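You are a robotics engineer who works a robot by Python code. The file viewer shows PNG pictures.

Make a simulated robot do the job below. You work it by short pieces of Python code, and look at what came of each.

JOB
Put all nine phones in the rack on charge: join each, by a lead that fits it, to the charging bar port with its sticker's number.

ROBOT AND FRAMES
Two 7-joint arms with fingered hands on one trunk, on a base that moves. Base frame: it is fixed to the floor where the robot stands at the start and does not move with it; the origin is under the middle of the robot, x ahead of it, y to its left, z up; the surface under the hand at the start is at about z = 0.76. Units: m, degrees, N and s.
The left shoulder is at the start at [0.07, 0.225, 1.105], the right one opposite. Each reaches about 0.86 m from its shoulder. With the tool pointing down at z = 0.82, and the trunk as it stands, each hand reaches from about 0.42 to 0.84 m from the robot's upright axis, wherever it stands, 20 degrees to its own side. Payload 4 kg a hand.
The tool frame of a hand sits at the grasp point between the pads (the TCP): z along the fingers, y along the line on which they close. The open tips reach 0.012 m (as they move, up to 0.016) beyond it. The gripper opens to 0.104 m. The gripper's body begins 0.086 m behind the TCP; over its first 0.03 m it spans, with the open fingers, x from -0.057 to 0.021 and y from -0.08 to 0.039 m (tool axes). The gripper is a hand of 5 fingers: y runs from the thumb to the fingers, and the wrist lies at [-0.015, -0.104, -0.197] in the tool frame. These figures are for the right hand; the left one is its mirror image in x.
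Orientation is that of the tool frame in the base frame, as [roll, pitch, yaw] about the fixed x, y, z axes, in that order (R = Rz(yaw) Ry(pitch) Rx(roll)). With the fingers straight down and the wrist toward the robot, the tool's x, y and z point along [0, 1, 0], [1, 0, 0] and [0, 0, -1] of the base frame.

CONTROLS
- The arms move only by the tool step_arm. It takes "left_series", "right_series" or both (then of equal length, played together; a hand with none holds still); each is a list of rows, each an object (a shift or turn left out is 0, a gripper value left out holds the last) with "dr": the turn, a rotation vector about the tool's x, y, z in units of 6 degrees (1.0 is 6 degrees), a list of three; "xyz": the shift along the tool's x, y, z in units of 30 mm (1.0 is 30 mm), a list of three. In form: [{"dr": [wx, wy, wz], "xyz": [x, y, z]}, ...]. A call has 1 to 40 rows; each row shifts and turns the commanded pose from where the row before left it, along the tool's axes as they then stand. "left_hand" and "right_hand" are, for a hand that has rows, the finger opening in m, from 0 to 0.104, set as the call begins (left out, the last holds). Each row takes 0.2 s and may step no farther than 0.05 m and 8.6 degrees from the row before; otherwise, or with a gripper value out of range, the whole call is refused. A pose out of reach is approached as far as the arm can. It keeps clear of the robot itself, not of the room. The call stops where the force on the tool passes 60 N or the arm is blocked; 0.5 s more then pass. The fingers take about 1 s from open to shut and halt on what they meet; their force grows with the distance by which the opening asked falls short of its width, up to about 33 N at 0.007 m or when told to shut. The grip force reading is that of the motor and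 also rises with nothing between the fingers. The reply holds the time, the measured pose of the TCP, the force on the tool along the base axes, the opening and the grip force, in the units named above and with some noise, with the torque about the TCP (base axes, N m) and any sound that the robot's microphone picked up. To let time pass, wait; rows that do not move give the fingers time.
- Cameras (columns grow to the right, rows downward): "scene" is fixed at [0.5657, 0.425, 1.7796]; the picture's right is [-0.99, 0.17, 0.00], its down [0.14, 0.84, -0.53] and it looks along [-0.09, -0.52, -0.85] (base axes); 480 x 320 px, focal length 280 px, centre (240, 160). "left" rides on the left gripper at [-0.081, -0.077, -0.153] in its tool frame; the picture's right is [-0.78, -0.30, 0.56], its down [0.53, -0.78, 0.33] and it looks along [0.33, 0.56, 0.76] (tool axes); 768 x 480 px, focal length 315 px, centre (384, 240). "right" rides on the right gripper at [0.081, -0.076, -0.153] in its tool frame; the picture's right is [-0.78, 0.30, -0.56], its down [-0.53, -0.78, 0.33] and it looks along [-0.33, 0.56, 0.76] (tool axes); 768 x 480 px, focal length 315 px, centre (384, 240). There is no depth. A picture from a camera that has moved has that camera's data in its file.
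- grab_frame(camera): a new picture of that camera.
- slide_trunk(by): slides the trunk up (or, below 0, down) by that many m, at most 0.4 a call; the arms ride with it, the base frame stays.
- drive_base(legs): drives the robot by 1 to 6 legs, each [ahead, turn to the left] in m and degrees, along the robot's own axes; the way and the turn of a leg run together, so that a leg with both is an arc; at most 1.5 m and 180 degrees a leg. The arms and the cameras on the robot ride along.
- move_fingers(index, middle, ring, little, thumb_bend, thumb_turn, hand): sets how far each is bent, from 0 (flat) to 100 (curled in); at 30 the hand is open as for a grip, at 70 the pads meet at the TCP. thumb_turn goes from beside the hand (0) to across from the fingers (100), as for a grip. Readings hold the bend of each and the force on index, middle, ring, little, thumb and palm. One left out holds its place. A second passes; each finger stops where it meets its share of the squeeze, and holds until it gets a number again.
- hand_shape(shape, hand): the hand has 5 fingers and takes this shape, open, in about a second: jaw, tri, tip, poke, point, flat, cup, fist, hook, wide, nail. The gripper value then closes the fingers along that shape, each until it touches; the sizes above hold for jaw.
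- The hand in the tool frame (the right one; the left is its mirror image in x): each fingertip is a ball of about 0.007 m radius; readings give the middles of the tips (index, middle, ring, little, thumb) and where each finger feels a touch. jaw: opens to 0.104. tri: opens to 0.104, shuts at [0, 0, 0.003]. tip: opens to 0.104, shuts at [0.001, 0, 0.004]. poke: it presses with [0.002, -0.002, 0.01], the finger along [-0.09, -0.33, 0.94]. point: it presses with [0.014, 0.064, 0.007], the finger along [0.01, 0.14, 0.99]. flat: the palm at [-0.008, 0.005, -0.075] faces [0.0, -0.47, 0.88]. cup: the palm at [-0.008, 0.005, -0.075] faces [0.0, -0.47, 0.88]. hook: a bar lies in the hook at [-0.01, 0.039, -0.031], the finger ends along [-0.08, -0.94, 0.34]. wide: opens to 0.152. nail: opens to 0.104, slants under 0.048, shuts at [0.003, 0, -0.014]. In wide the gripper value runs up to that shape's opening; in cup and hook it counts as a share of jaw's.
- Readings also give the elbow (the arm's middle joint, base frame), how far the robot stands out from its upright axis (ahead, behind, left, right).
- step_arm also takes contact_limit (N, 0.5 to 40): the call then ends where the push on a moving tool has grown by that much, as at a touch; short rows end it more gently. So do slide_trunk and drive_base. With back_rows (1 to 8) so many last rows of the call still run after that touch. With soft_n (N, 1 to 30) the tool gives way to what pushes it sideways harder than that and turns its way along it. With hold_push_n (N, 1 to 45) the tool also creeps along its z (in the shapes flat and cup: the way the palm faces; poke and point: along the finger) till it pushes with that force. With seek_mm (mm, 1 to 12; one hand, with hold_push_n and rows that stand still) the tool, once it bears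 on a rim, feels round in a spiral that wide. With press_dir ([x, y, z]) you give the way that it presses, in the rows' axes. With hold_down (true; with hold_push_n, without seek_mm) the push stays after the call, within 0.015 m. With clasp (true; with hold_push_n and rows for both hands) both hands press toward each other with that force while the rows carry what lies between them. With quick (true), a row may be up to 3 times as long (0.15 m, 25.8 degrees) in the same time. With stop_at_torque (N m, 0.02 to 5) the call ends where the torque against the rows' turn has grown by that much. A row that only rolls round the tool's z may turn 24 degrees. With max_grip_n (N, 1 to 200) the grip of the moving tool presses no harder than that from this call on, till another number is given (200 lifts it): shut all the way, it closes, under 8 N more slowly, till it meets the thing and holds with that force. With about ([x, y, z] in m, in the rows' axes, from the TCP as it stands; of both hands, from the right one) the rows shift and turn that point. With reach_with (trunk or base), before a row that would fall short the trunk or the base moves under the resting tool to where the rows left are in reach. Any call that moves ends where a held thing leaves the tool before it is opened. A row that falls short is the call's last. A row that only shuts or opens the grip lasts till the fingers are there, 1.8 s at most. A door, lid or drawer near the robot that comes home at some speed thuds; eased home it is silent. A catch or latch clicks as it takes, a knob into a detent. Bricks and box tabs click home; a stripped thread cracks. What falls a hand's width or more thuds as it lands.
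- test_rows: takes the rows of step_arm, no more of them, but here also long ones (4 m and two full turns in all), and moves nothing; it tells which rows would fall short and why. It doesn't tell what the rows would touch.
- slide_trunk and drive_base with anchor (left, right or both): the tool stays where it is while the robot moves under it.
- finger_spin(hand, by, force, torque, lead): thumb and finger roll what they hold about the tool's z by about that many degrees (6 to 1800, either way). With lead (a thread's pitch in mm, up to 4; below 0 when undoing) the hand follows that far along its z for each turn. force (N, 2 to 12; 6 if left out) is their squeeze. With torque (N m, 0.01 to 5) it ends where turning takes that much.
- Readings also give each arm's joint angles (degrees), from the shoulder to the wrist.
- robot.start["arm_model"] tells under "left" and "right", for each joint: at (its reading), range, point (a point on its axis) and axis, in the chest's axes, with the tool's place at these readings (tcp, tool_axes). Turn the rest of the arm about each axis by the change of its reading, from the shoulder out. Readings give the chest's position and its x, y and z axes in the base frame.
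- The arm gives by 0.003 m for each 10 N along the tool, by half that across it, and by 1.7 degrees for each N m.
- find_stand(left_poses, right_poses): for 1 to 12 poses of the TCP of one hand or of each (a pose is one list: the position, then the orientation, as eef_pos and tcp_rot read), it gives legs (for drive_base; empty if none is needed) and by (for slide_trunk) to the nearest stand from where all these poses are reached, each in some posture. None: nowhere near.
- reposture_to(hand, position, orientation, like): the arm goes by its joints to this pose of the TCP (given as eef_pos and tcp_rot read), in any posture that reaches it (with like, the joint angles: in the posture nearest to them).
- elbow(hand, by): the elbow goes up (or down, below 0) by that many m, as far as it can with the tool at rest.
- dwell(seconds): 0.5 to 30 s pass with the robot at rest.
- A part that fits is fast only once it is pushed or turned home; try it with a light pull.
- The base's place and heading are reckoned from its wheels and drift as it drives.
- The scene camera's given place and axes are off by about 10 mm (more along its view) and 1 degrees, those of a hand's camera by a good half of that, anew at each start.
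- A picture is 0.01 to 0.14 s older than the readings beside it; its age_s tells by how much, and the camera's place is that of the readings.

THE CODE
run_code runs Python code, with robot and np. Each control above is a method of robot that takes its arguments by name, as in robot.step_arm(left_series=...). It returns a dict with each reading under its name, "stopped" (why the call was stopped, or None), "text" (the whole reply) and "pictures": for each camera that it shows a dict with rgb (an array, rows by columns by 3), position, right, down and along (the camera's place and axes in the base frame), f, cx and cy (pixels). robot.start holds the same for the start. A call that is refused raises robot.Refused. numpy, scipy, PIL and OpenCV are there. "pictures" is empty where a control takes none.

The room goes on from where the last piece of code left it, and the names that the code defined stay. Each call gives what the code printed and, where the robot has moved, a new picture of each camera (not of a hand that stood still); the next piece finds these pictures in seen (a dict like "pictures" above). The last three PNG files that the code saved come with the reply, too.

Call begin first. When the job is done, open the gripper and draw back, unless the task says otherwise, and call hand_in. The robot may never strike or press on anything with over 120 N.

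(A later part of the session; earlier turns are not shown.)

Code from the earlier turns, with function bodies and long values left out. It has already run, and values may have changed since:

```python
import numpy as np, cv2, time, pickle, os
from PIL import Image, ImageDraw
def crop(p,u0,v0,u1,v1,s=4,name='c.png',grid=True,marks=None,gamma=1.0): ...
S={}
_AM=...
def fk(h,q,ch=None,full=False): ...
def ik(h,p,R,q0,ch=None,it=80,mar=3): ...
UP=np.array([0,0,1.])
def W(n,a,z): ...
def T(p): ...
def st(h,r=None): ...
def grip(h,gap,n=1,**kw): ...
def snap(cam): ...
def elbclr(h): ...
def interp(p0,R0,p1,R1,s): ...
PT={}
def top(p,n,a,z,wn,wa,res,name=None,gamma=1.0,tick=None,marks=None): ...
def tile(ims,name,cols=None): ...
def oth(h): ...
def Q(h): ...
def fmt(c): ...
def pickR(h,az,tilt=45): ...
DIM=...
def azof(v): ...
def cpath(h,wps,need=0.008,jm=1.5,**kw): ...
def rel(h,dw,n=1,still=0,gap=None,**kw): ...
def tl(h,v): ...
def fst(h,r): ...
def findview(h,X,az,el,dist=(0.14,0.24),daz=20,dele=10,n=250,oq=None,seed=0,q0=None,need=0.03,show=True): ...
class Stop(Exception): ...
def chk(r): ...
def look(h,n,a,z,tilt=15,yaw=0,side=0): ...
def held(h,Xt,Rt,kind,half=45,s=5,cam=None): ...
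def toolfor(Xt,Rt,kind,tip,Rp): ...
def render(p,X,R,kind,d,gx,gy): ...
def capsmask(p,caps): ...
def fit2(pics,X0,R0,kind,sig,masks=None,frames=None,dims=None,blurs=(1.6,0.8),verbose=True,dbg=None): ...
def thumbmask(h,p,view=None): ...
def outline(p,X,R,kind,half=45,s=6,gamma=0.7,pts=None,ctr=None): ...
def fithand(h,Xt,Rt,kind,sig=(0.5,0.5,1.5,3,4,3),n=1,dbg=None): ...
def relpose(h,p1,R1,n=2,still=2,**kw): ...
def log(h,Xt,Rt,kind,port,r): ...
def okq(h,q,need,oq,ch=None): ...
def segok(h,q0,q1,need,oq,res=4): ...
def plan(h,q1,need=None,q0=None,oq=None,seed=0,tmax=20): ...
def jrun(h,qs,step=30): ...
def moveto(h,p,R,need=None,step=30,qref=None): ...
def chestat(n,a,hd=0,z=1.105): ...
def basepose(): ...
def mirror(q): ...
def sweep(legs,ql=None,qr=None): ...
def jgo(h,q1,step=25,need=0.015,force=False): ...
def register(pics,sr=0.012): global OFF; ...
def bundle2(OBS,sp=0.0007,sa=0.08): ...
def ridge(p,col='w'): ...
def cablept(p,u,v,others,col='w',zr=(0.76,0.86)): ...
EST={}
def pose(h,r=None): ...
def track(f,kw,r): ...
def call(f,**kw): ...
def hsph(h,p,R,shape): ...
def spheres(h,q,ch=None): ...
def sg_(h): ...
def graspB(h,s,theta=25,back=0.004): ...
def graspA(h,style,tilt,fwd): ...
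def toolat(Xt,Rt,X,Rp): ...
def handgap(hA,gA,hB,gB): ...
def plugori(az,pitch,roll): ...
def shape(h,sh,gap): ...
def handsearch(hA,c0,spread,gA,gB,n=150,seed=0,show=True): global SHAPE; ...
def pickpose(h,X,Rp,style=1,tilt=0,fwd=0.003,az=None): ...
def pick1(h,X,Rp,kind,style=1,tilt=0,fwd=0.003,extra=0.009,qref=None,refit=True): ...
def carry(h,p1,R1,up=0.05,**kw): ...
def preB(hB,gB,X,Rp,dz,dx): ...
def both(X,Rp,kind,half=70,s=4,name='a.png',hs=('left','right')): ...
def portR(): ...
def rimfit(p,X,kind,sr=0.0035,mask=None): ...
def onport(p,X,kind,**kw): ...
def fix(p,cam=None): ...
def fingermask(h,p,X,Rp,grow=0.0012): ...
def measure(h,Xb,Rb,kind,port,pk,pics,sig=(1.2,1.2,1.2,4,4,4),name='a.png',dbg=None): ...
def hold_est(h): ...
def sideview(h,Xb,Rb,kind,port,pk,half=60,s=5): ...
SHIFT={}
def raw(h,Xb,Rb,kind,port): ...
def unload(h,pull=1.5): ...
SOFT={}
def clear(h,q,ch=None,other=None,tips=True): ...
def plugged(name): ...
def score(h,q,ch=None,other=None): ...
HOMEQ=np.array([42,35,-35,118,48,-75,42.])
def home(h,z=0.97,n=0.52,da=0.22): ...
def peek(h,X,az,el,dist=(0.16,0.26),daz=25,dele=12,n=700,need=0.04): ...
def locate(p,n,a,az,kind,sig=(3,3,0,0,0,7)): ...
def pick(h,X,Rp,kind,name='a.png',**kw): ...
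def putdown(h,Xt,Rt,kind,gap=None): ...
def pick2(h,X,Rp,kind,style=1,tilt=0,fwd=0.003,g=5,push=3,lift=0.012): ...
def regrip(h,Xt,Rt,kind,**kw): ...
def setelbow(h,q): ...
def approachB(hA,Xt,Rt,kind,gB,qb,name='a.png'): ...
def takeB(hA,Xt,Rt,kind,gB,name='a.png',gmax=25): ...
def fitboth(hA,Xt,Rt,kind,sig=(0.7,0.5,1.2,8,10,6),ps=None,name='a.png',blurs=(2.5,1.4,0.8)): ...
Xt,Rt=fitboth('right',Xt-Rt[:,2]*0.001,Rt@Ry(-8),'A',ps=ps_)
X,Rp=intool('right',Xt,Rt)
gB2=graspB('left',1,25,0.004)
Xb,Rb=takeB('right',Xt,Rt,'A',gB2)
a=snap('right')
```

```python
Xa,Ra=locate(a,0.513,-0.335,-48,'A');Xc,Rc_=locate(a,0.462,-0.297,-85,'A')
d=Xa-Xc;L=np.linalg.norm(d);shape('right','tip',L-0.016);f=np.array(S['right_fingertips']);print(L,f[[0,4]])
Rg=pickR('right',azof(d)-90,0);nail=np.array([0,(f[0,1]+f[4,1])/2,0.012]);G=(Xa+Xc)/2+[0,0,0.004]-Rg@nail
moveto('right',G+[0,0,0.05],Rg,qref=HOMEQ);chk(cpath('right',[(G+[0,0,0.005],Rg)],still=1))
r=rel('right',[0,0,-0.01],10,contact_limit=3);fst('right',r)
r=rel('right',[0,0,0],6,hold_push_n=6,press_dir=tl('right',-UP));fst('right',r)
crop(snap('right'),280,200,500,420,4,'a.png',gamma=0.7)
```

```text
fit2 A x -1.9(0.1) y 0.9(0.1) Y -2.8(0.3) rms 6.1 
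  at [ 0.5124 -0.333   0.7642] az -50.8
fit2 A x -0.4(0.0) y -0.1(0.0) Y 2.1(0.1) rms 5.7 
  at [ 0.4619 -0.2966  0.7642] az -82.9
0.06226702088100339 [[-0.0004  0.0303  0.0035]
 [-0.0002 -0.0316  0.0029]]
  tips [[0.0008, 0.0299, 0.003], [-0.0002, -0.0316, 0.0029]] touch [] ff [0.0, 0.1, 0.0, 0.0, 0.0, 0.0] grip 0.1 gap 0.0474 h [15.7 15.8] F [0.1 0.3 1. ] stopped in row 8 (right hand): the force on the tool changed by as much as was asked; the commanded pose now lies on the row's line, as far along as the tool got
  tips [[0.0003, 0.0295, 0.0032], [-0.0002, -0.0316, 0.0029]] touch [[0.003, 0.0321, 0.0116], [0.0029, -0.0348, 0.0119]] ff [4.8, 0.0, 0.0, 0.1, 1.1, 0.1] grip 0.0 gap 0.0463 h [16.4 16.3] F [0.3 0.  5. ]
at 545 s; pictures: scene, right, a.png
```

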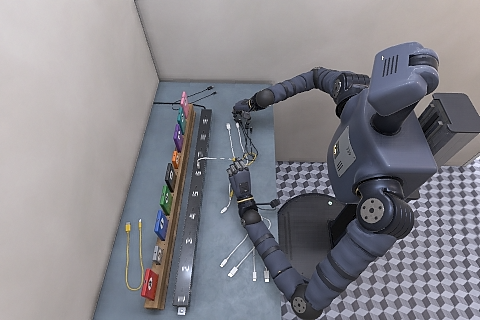

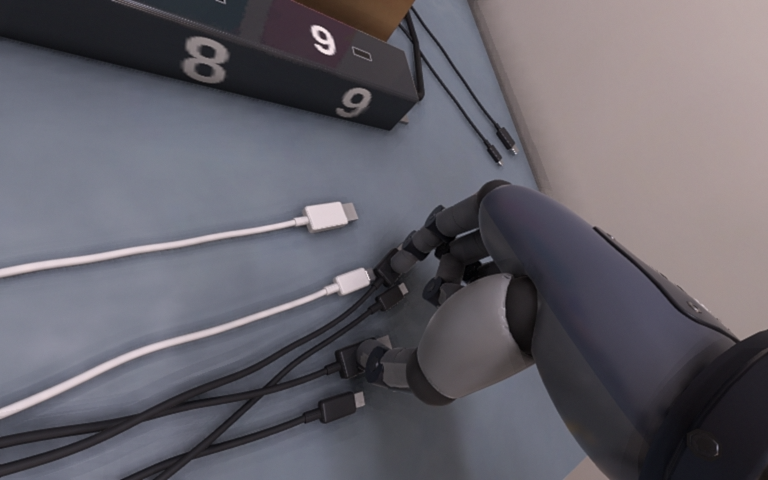

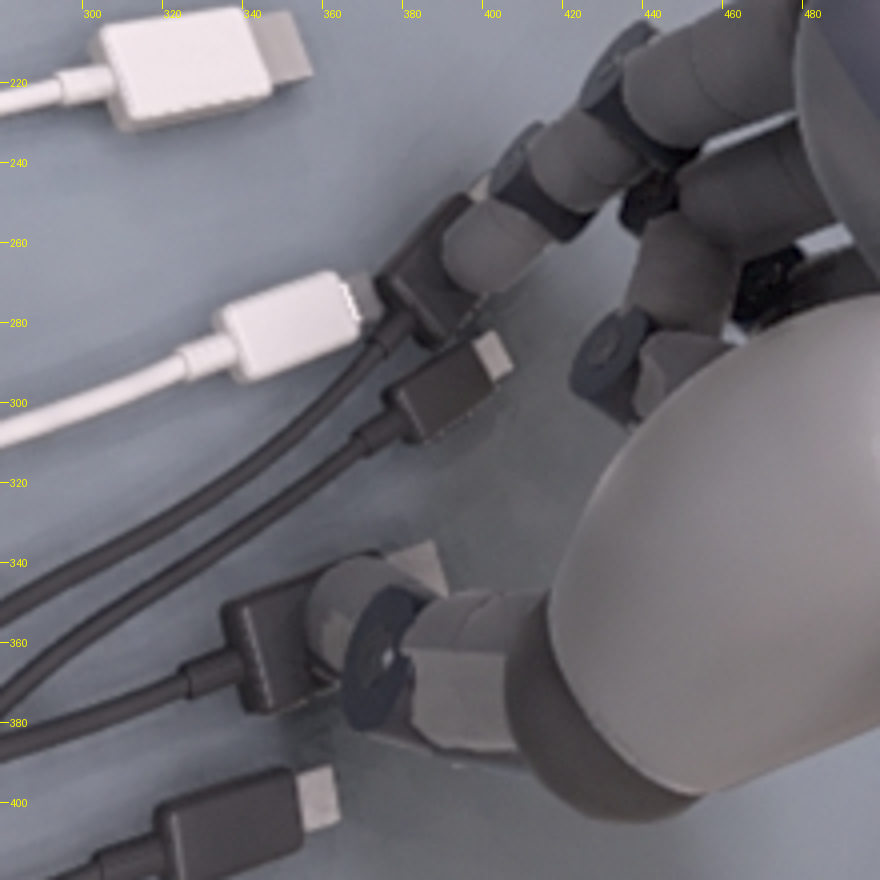

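```python
r=rel('right',[0,0,-0.0015],1,2);fst('right',r)
p,R=pose('left');Ri=toolfor(Xb,Rb,'A',PT['b5'][0],portR())[1];ims=[];scs=[]
for pt,s in[(W(0.51,0.06,0.92),0.3),(W(0.52,0.15,0.95),0.6),(W(0.53,0.23,0.99),0.8)]:
    r=cpath('left',[(pt,interp(p,R,p,Ri,s)[1])],ds=0.008,da=3,still=2,contact_limit=4);st('left')
    ims.append(Image.fromarray(snap('left')['rgb']));scs.append(crop(snap('scene'),190,100,280,240,5,None))
    if r['stopped']: break
ims.append(Image.fromarray(snap('right')['rgb']));tile(ims,'a.png',2);tile(scs,'b.png')
```

```text
tips [[0.0, 0.0314, 0.0037], [-0.0002, -0.0316, 0.0029]] touch [[0.0037, 0.0334, 0.0119], [0.0042, -0.0349, 0.012]] ff [1.5, 0.0, 0.1, 0.0, 8.4, 0.0] grip 0.1 gap 0.0467 h [15.1 15.7] F [-0.2  0.2  9.7] 
left t 551.6 T [0.511  0.0592 0.9201] F [ 0.1  0.1 -0.3] gap 0.0083 ff [21.4, 0.1, 0.0, 0.0, 21.6, 0.1] q [18.5, 43.6, -42.9, 123.0, 42.2, -5.4, 16.4] elb [0.2  0.49 0.88] stop None
left t 556.6 T [0.5207 0.1505 0.9493] F [ 0.1 -0.  -0. ] gap 0.0083 ff [21.4, 0.1, 0.0, 0.0, 21.5, 0.0] q [16.6, 47.7, -20.5, 133.9, 46.5, -43.5, 37.7] elb [0.19 0.51 0.9 ] stop None
left t 561.0 T [0.5303 0.2296 0.9899] F [ 0.1 -0.2 -0.1] gap 0.0083 ff [21.6, 0.1, 0.0, 0.0, 21.7, 0.0] q [30.0, 58.0, -15.3, 130.5, 64.4, -63.7, 46.8] elb [0.21 0.55 0.96] stop None
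at 562 s; pictures: scene, left, a.png, b.png
```

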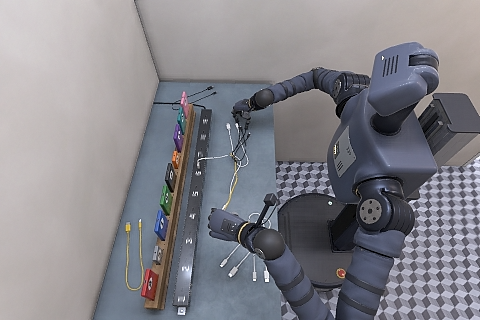

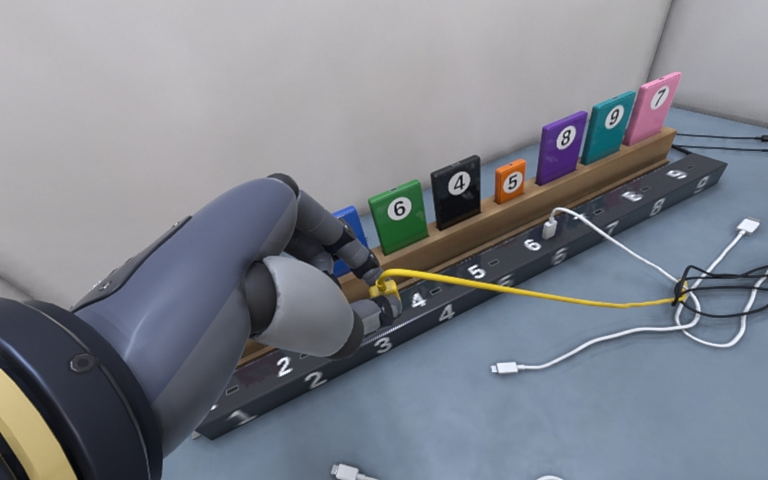

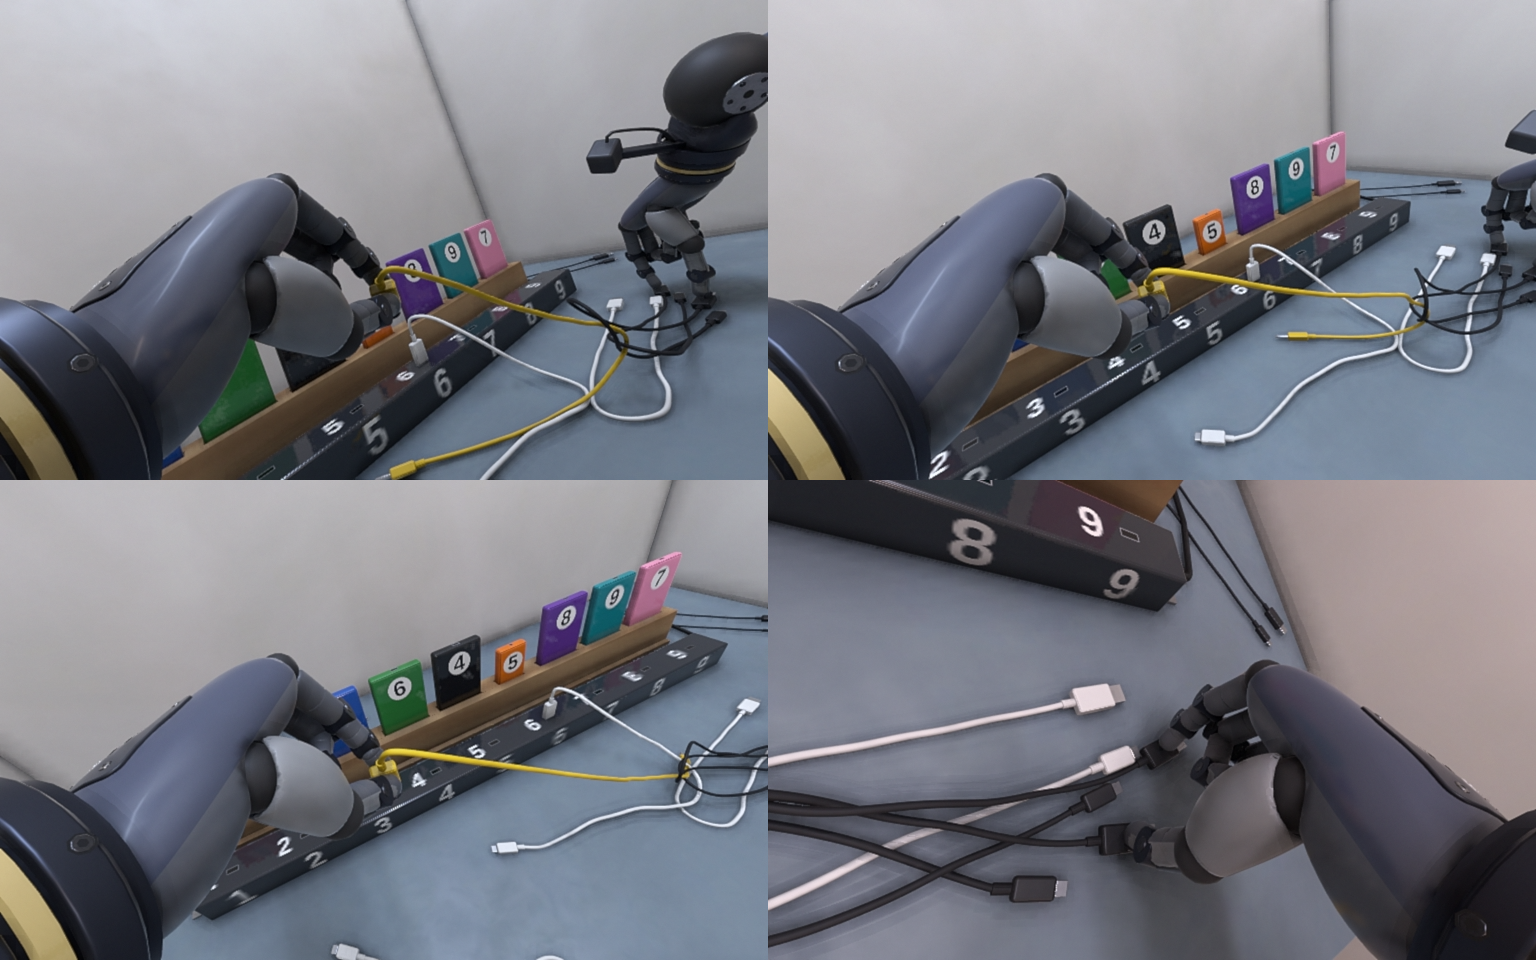

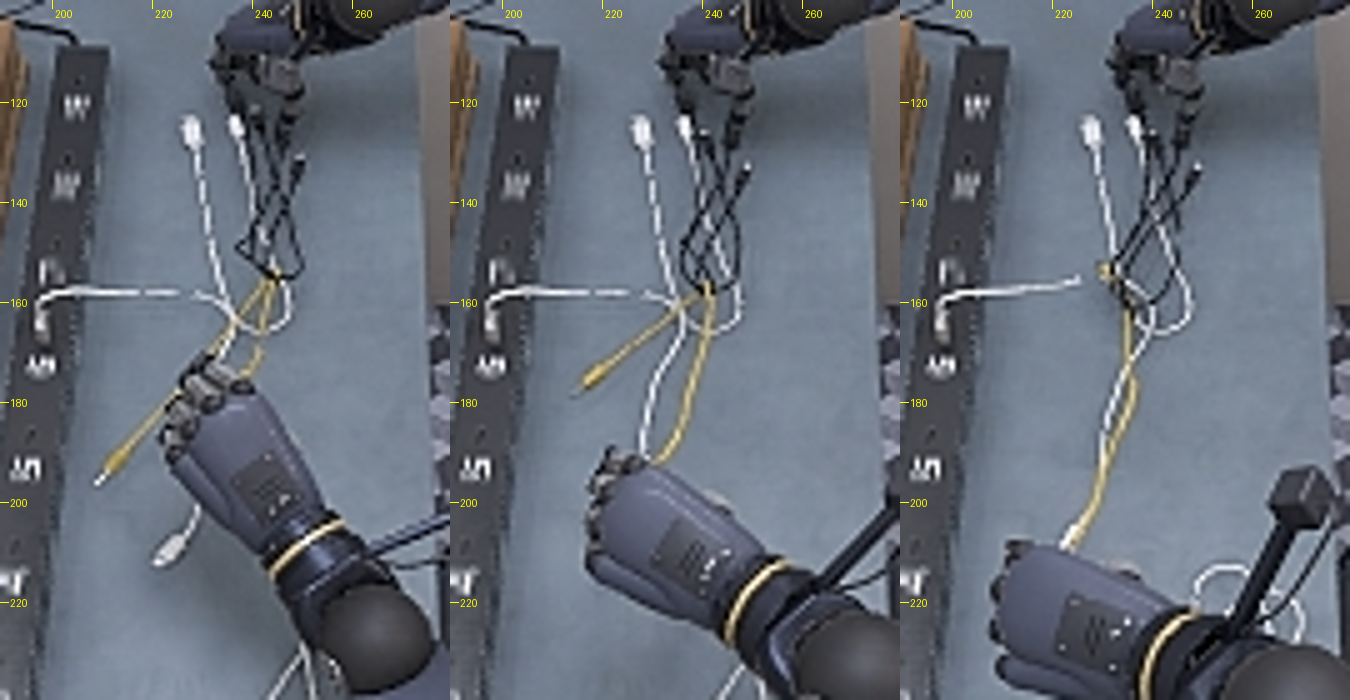

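```python
chk(call(robot.elbow,hand='left',by=-0.04));ims=[];scs=[]
for pt in[W(0.54,0.25,1.015),W(0.55,0.27,1.05)]:
    r=cpath('left',[(pt,pose('left')[1])],ds=0.005,da=3,still=3,contact_limit=4);st('left')
    ims.append(crop(snap('left'),468,180,768,400,3,None))
    if r['stopped']: break
tile(ims,'a.png')
```

```text
left t 566.3 T [0.5412 0.2495 1.0161] F [-0.2  0.1  0. ] gap 0.0079 ff [22.0, 0.1, 0.1, 0.0, 21.8, 0.1] q [31.0, 51.1, -6.5, 126.8, 67.7, -73.6, 39.9] elb [0.24 0.52 0.94] stop None
left t 569.1 T [0.5494 0.2701 1.0489] F [-0.1 -0.5 -0.3] gap 0.008 ff [22.4, 0.1, 0.0, 0.0, 22.4, 0.0] q [37.2, 52.6, -5.8, 122.6, 72.8, -76.8, 38.2] elb [0.25 0.53 0.96] stop None
at 569 s; pictures: scene, left, a.png
```

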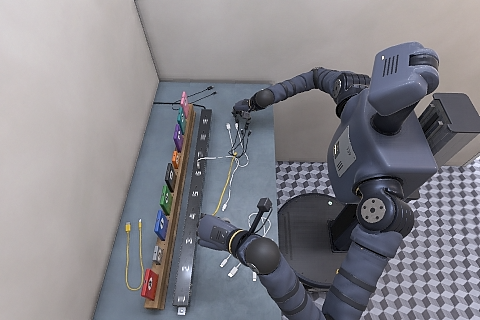

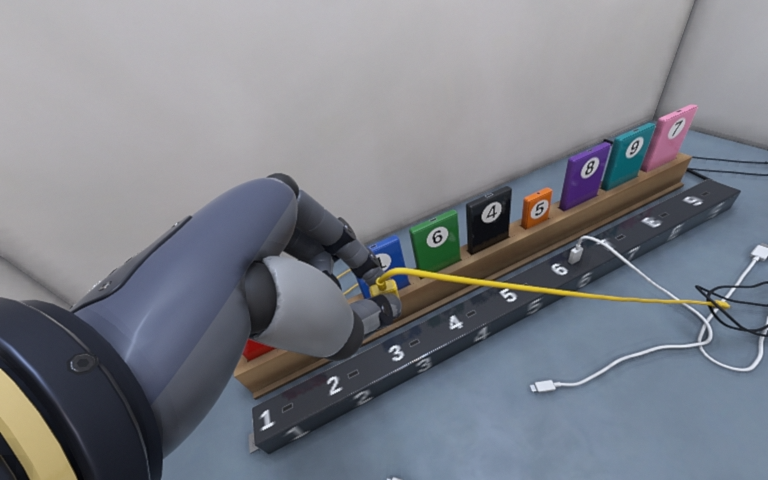

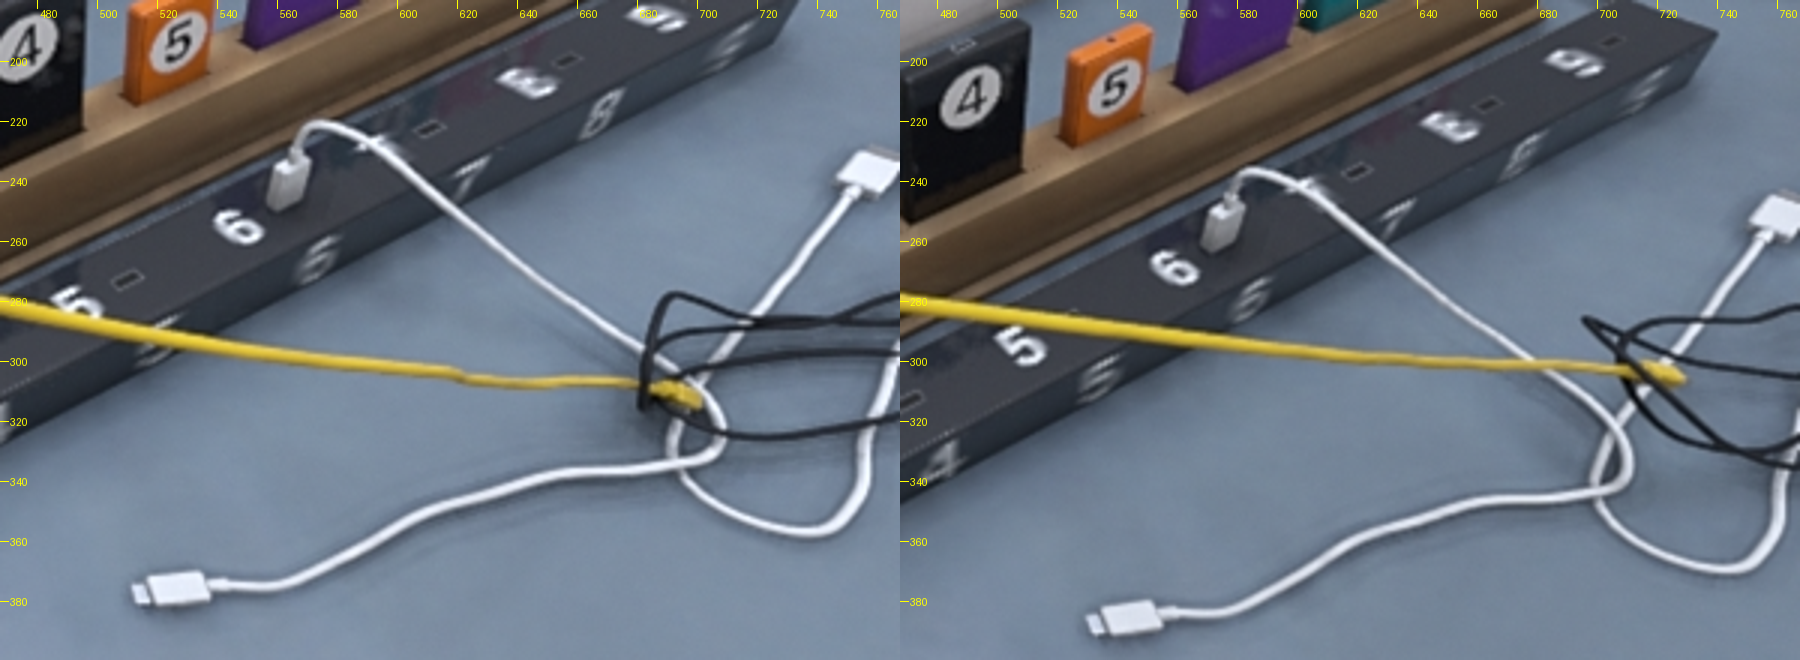

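```python
ims=[]
for pt in[W(0.555,0.30,1.055),W(0.56,0.33,1.06)]:
    r=cpath('left',[(pt,pose('left')[1])],ds=0.005,da=3,still=3,contact_limit=4);st('left')
    ims.append(crop(snap('left'),468,180,768,400,3,None))
    if r['stopped'] or elbclr('left')<0.1: break
tile(ims,'a.png')
```

```text
left t 571.5 T [0.5542 0.3004 1.0541] F [-0.2  0.2 -0.1] gap 0.008 ff [22.5, 0.0, 0.1, 0.0, 22.5, 0.0] q [35.8, 54.0, -1.9, 118.6, 76.7, -77.2, 32.9] elb [0.24 0.54 0.97] stop None
left t 574.9 T [0.5599 0.3318 1.0593] F [-0.2  0.2 -0.2] gap 0.008 ff [22.5, 0.1, 0.0, 0.0, 22.5, 0.0] q [35.0, 55.7, 1.1, 114.3, 80.4, -77.5, 27.8] elb [0.23 0.55 0.97] stop None
at 576 s; pictures: scene, left, a.png
```

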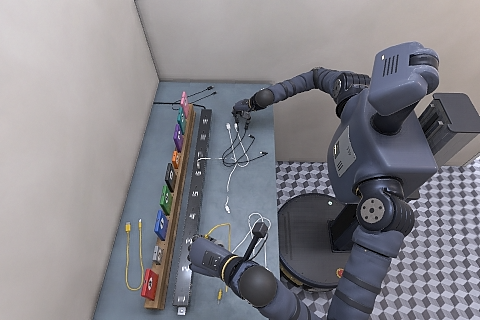

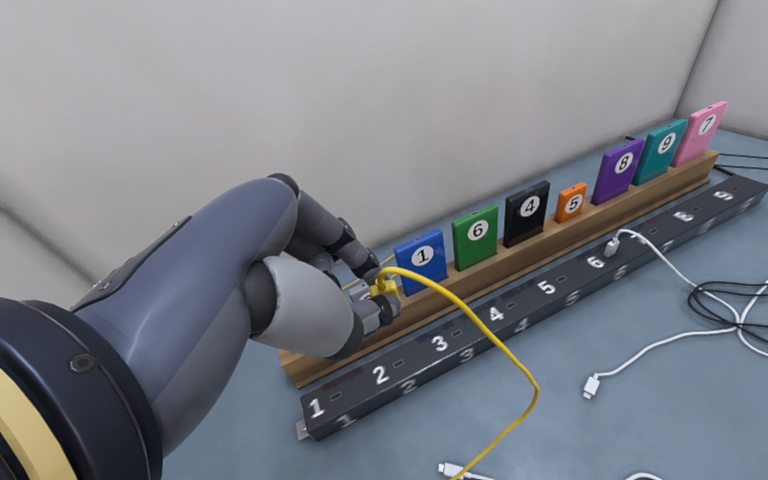

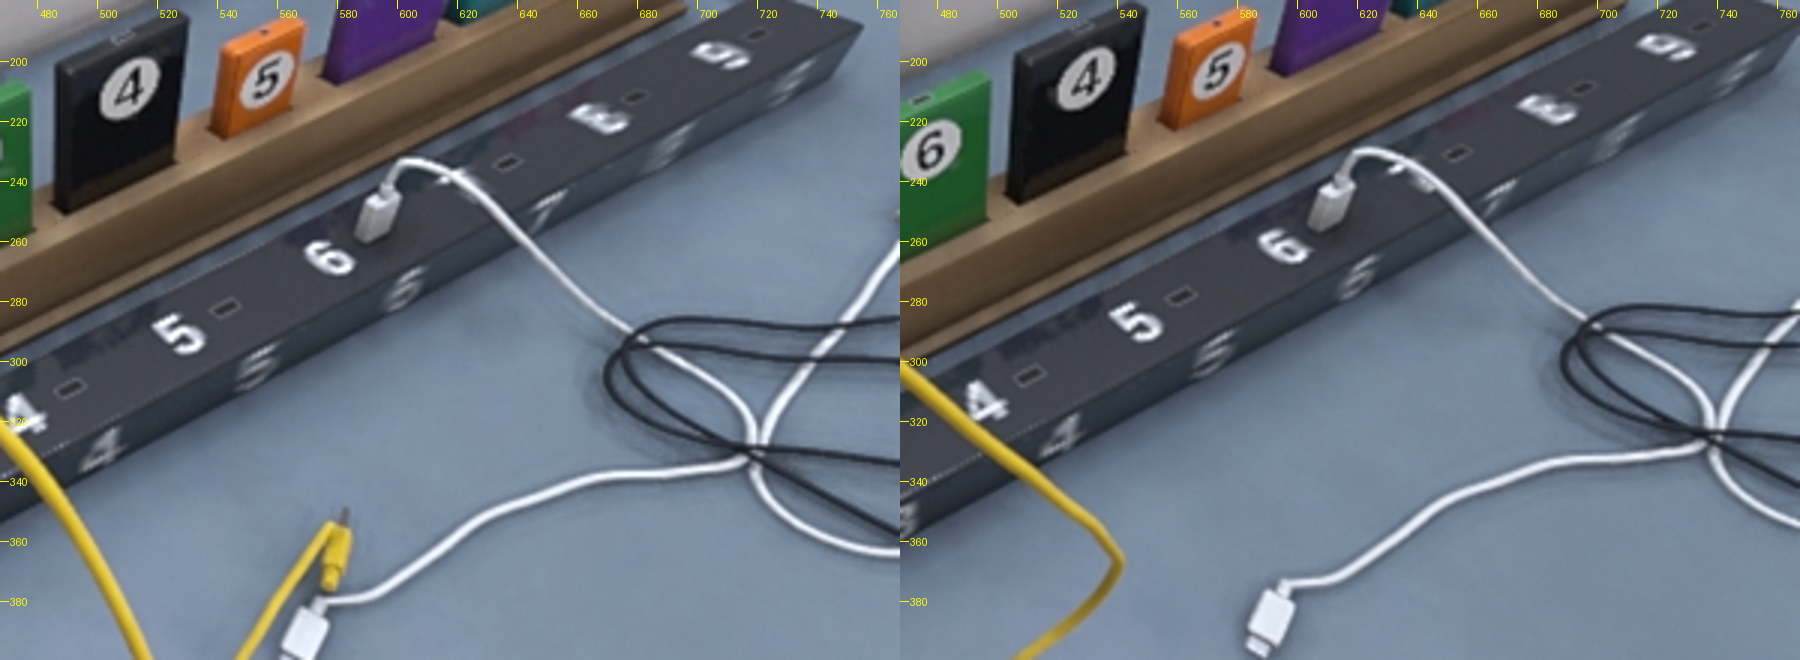

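```python
chk(rel('right',[0,0,0.06],4,0));home('right',z=1.0,da=0.26)
port=PT['b5'][0];pi,Ri=toolfor(Xb,Rb,'A',port+[0,0,0.008],portR())
chk(cpath('left',[(W(0.62,0.25,1.20),Ri),(W(0.62,0.20,1.20),Ri)],ds=0.012,da=3,still=3));st('left');s1=crop(snap('scene'),180,150,290,310,5,None)
chk(cpath('left',[(W(0.62,0.12,1.05),Ri),(pi+W(-0.02,0,0.06),Ri),(pi+[0,0,0.02],Ri),(pi,Ri)],ds=0.012,da=3,still=3));st('left');s2=crop(snap('scene'),180,150,290,310,5,None)
tile([s1,s2],'b.png');held('left',Xb,Rb,'A',50,8).save('a.png')
```

```text
left t 591.1 T [0.6195 0.2009 1.2016] F [-0.  -0.1 -0.5] gap 0.008 ff [22.3, 0.0, 0.1, 0.0, 22.3, 0.0] q [89.4, 32.8, -36.3, 89.5, 70.4, -101.8, 53.7] elb [0.39 0.44 1.12] stop None
left t 600.3 T [0.6514 0.0478 0.8372] F [ 0.1 -0.2 -0.6] gap 0.008 ff [21.1, 0.0, 0.0, 0.0, 21.1, 0.1] q [53.7, 23.1, -56.7, 94.2, 37.1, -67.2, 65.8] elb [0.36 0.38 0.93] stop None
at 600 s; pictures: scene, right, left, b.png, a.png
```

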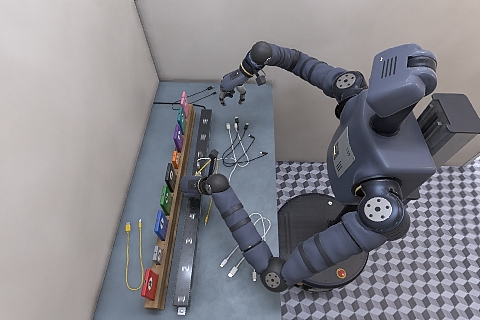

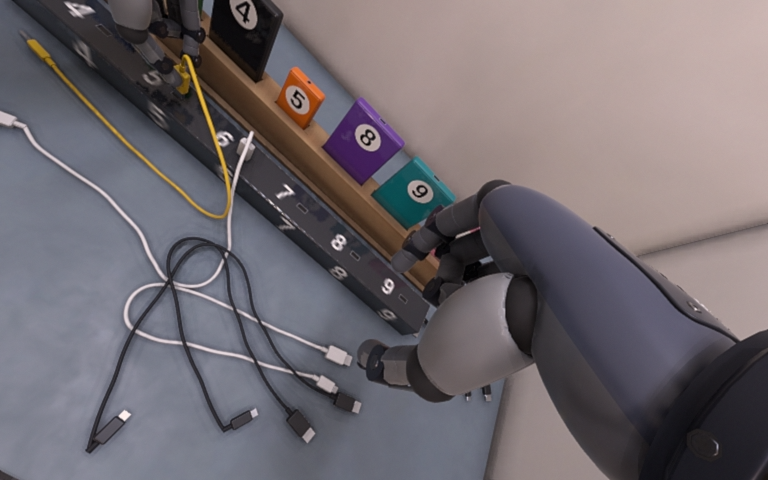

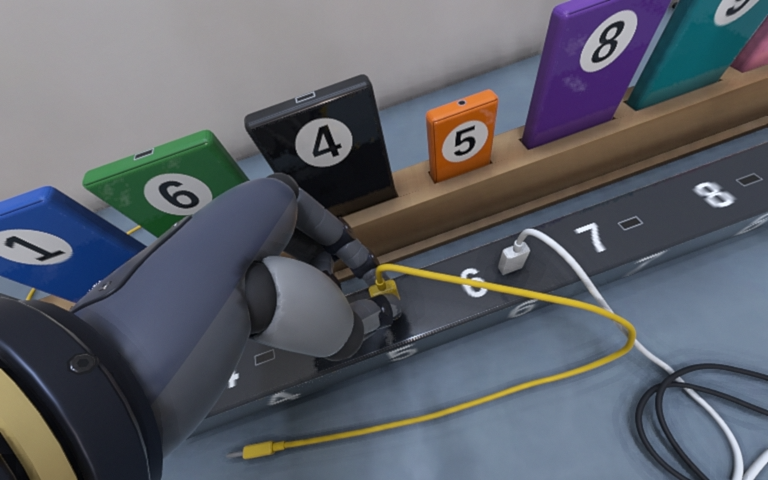

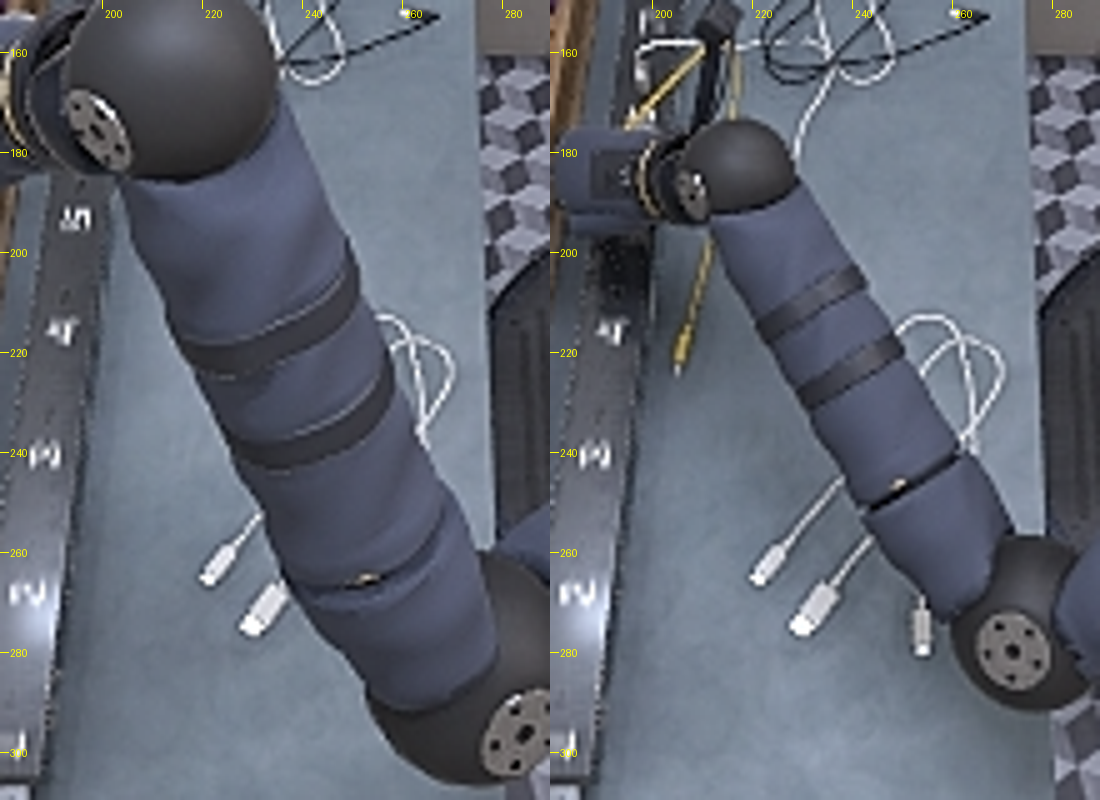

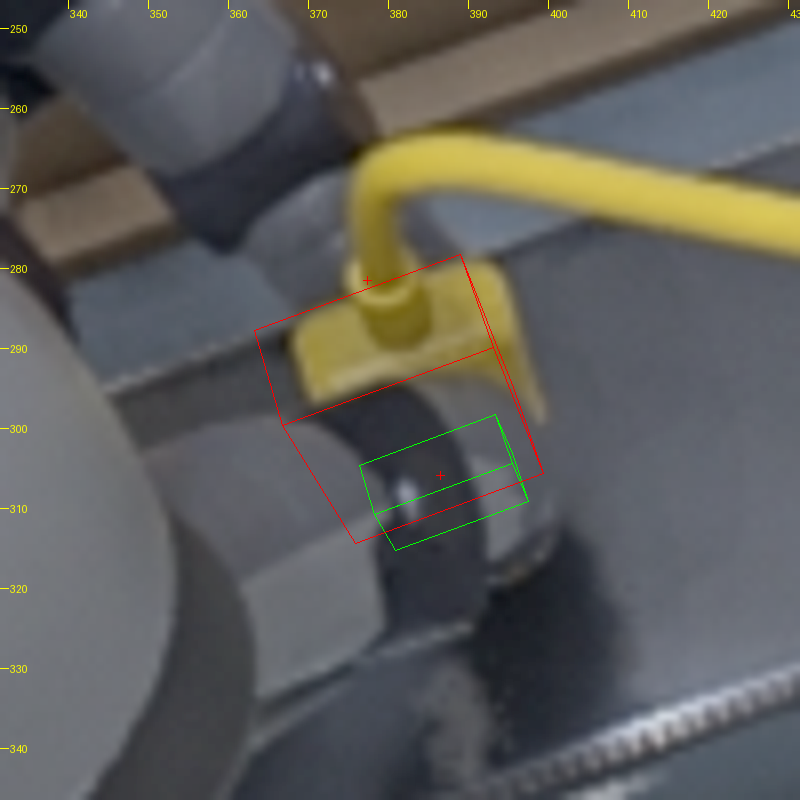

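```python
lib=r'''
def sideviews(h,port,azs=(162,118),el=26,dist=(0.13,0.23),n=1000,daz=12,need=0.025):
    """two views of the held plug by the other hand's camera"""
    o=oth(h);out=[];VQ=[]
    for az in azs:
        for k in range(3):
            v=findview(o,port+[0,0,0.006],az*sg_(h),el+4*k,(dist[0],dist[1]+0.04*k),daz+4*k,9,n,need=need,show=False,seed=k)
            if v: break
        if not v: raise Stop('no view %d'%az)
        jrun(o,plan(o,v[0],need={'table':0.03,'bar':0.03,'rack':0.03,'phones':0.03,'other':0.03}));out.append(snap(o))
    return out
def plan(h,q1,need=None,q0=None,oq=None,seed=0,tmax=16):
    q0=Q(h) if q0 is None else q0;oq=Q(oth(h)) if oq is None else oq;q1=np.array(q1,float)
    nd={'table':0.04,'bar':0.04,'rack':0.04,'phones':0.04,'wall':0.03,'body':0.02,'other':0.04};nd.update(need or {})
    c0,c1=clear(h,q0,other=oq),clear(h,q1,other=oq)
    for k in c0: nd[k]=min(nd.get(k,0.015),c0[k]-0.003,c1[k]-0.003)
    if segok(h,q0,q1,nd,oq): return [q1]
    rs=np.random.RandomState(seed);r=_AM[h]['rng'];t0=time.time();bestp=None;n=0
    ups=[]
    for q in(q0,q1):
        p,R=fk(h,q);u,ok=ik(h,p+W(-0.02,0,0.07),R,q);ups.append(u if ok else q)
    P=[q0]+ups+[q1]
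    if all(segok(h,a,b,nd,oq) for a,b in zip(P,P[1:])): return P[1:]
    while time.time()-t0<tmax and n<4:
        k=rs.choice([1,2]);lift=rs.rand()<0.5;A,B=ups if lift else (q0,q1)
        vs=[np.clip(A+(B-A)*s+rs.randn(7)*rs.uniform(5,35),r[:,0]+4,r[:,1]-4) for s in sorted(rs.uniform(0.15,0.85,k))]
        P=[q0]+([A]+vs+[B] if lift else vs)+[q1];L=sum(np.linalg.norm(b-a) for a,b in zip(P,P[1:]))
        if bestp is not None and L>bestp[0]: n+=0.03;continue
        if all(okq(h,v,nd,oq) for v in vs) and all(segok(h,a,b,nd,oq) for a,b in zip(P,P[1:])): bestp=(L,P[1:]);n+=1
    if bestp is None: raise Stop('no path '+str(fmt(nd)))
    return bestp[1]
def rawtip(h,Xb,Rb,kind,port):
    p,R=pose(h,S);return T(p+R@(Xb+Rb[:,0]*(DIM[kind][0]/2+DIM[kind][3]))-port)*1e3
def insert(h,Xb,Rb,kind,port,pk,fmax=19,step=0.0015,name='a.png',Rp=None,rimf=6.0,align=True):
    ims=[]
    if align:
        hold_est(h);r=chk(relpose(h,*toolfor(Xb,Rb,kind,port+[0,0,0.0015],portR() if Rp is None else Rp),n=4,still=3))
        ims.append(sideview(h,Xb,Rb,kind,port,pk))
    done=False;fp=0
    for k in range(30):
        r=rel(h,[0,0,-step],1,3);F=T(r[h+'_mean force']);t=rawtip(h,Xb,Rb,kind,port);print('   ',t.round(1),F.round(1))
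        if 'snap' in r['text'] or 'click' in r['text']: done=True;break
        if r['stopped'] or F[2]>fmax or np.hypot(F[0],F[1])>5: break
        if F[2]>rimf and t[2]>-1.0-0.13*F[2]: print('  on the rim?');break
    if done: r=rel(h,[0,0,-0.001],1,3);print('   ',rawtip(h,Xb,Rb,kind,port).round(1),T(r[h+'_mean force']).round(1))
    ims.append(sideview(h,Xb,Rb,kind,port,pk));tile(ims,name);return done
def unload(h,to=0.5):
    f=S.get(h+'_mean force',S[h+'_ft_force'])[2]
    for k in range(14):
        if f<to+0.5: break
        d=float(np.clip((f-to)/2.2,0.5,3))*1e-3;r=chk(rel(h,[0,0,d],1,3));f=r[h+'_mean force'][2]
    EST[h][2]=100;return f
def release(h,Xb,Rb,kind,port,pk,pull=None,name='b.png'):
    f=unload(h) if pull is None else unload(h,-pull);print('  force before opening',f)
    r=grip(h,DIM[kind][2]+0.015,5,max_grip_n=200);R=pose(h)[1]
    chk(rel(h,-R[:,2]*0.03-R[:,0]*sg_(h)*0.012,6,0,contact_limit=4));chk(rel(h,W(-0.01,-sg_(h)*0.025,0.05),6,1,contact_limit=4))
    p=fix(snap(oth(h)));p={k:p[k] for k in p if k!='tp'};p['position']=p['position']+SHIFT[h]
    X=port+UP*DIM[kind][0]/2;outline(p,X,portR(),kind,60,6).save(name)
'''
open('lib39.py','w').write(lib); exec(lib)
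SOFT['tmp']=((0.55,-0.12,0.76),(0.68,0.05,0.87))
SV=sideviews('left',port);Xb,Rb=measure('left',Xb,Rb,'A',port,'A',SV);SHIFT['left']=onport(SV[-1],port,'A')[1]
```

```text
rim score 0.50 [ 0.2 -1.1 -0.8]
  rim score 0.86 [ 0.2 -0.6 -0.7]
fit2 A x -0.9(0.0) y -2.2(0.1) z 1.0(0.1) R 1.0(0.4) P 1.5(0.1) Y 1.9(0.1) rms 6.6 
  tip-port mm [-2.1  -2.31  8.68] turn n,a,z deg [ 1.6  1.4 -1. ]
at 611 s; pictures: scene, right, a.png
```

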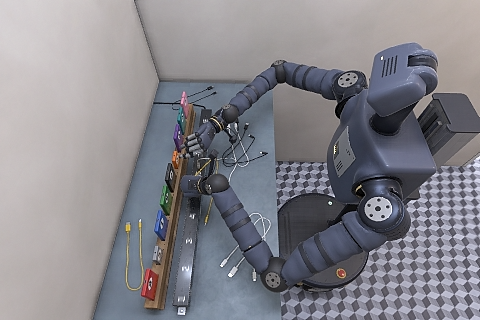

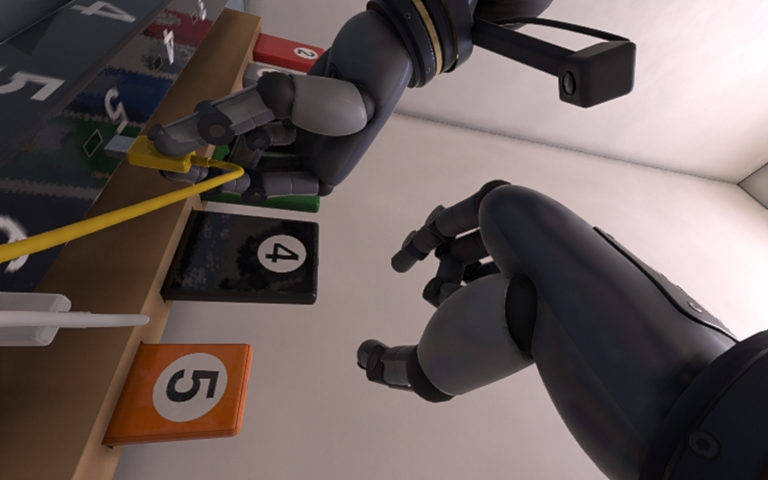

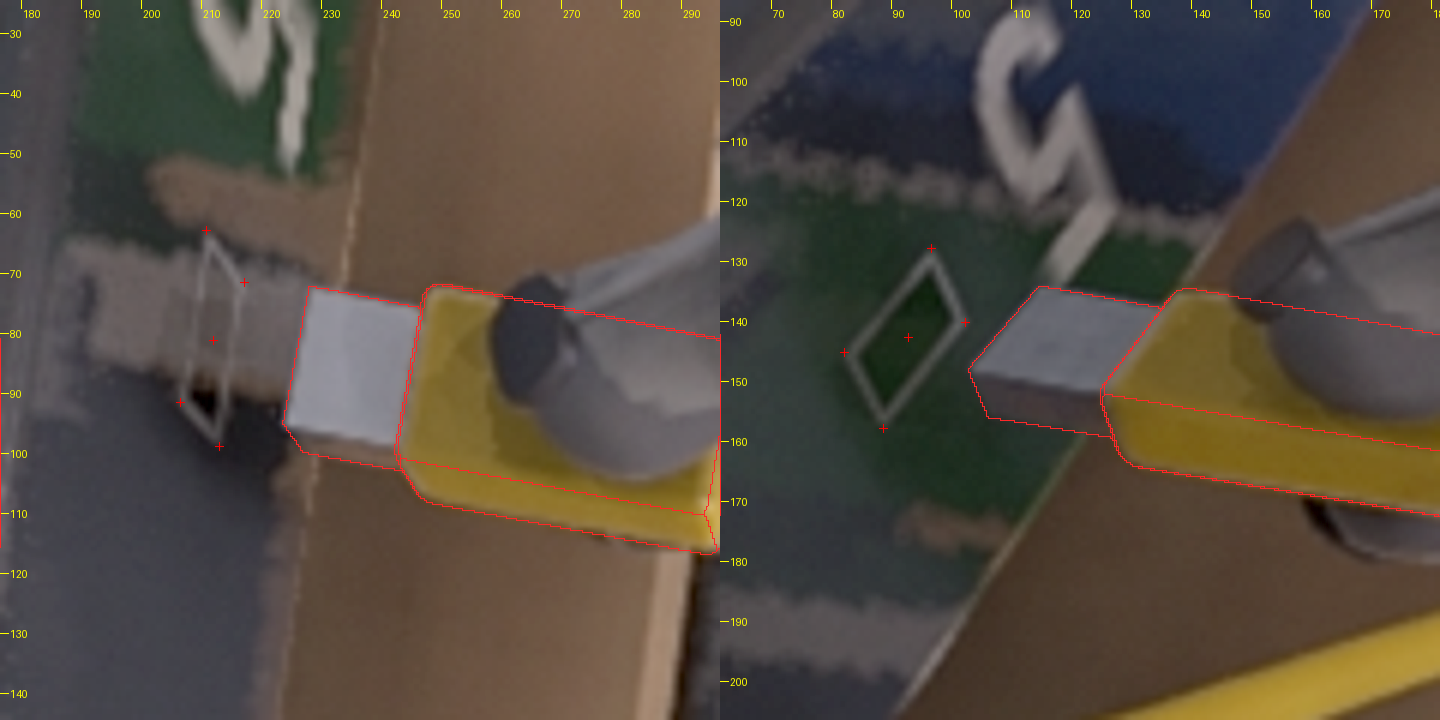

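```python
ok=insert('left',Xb,Rb,'A',port,'A')
if ok: release('left',Xb,Rb,'A',port,'A',pull=0.8);plugged('b5')
```

```text
[2.  0.6 2.3] [ 0.1 -0.2 -0.1]
    [ 1.4 -0.2 -0.4] [-0.5 -0.   0.6]
    [ 1.4  0.7 -2.5] [-0.3  0.1  1.8]
    [ 1.4  0.  -2.6] [-0.2  0.   3.2]
    [ 2.   0.5 -2.9] [-0.3 -0.3  3.9]
    [ 2.1  0.4 -3.4] [-0.2  0.   6.1]
    [ 1.9  0.8 -3.8] [-0.2 -0.   6.7]
    [ 2.   0.8 -4.1] [-0.6  0.1  7.7]
    [ 2.3  1.5 -5.3] [-0.9  0.7  8.4]
    [ 2.5  1.4 -5.7] [-0.6  0.5 10.1]
    [ 1.8  0.5 -6.1] [-1.1  0.4 11.4]
    [ 1.8  0.3 -6.6] [-0.9  0.7 13. ]
  > heard: snap
    [  1.    0.5 -10.1] [-1.2  0.5  9.9]
    [  0.8   0.7 -10.3] [-0.9 -0.6 10.4]
  force before opening -0.64
at 635 s; pictures: scene, left, a.png, b.png
```

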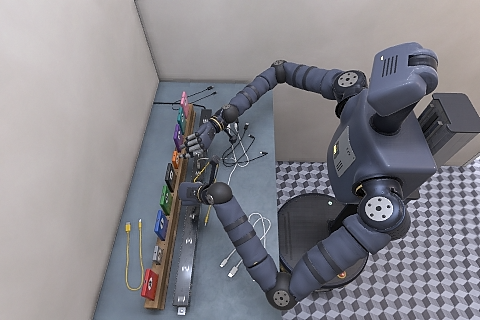

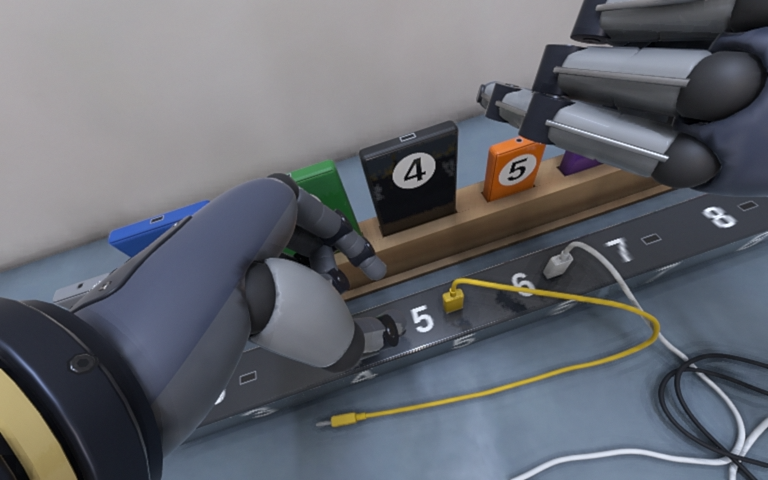

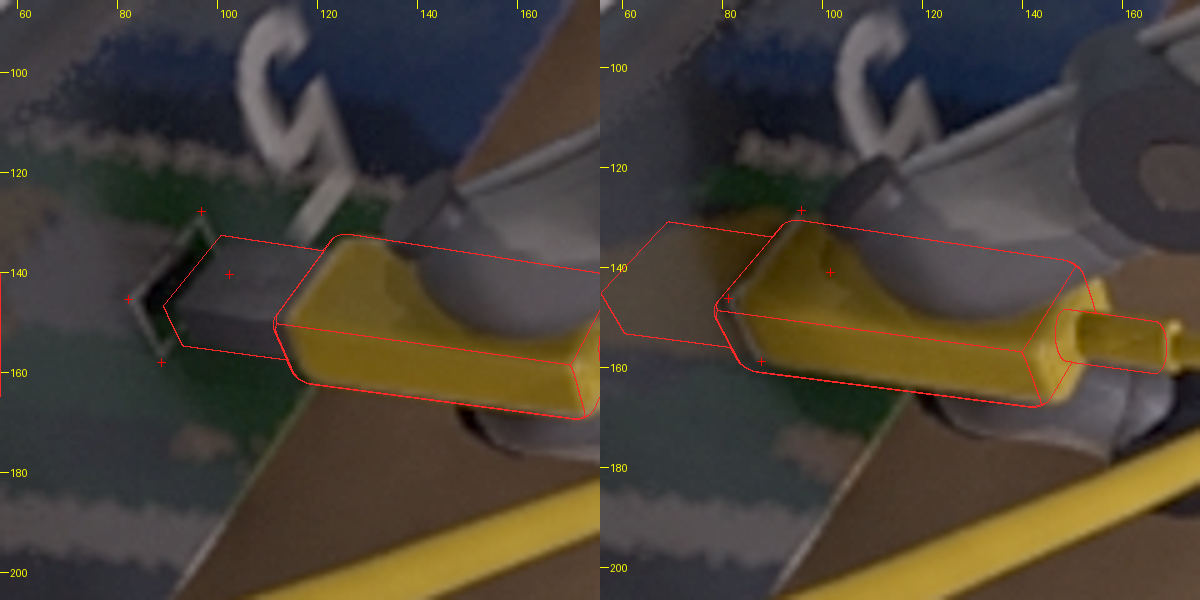

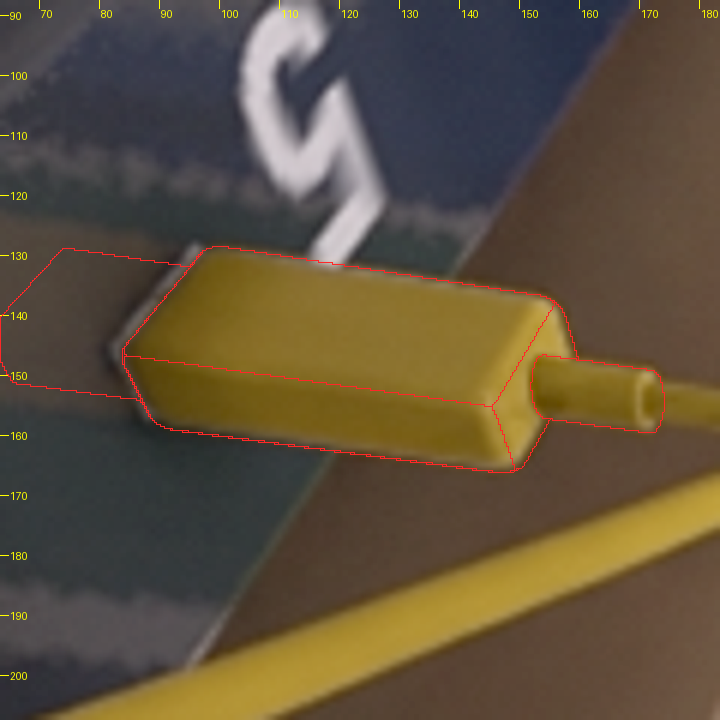

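```python
SOFT.pop('tmp');SOFT['y']=((0.55,-0.12,0.76),(0.68,0.05,0.86))
home('right',z=1.0,da=0.26)
moveto('left',W(0.60,0.27,0.86),pickR('left',90,0),qref=HOMEQ);a=snap('left');top(a,0.55,0.12,0.763,0.2,0.3,0.00025,'a.png')
```

```text
at 643 s; pictures: scene, right, left, a.png
```

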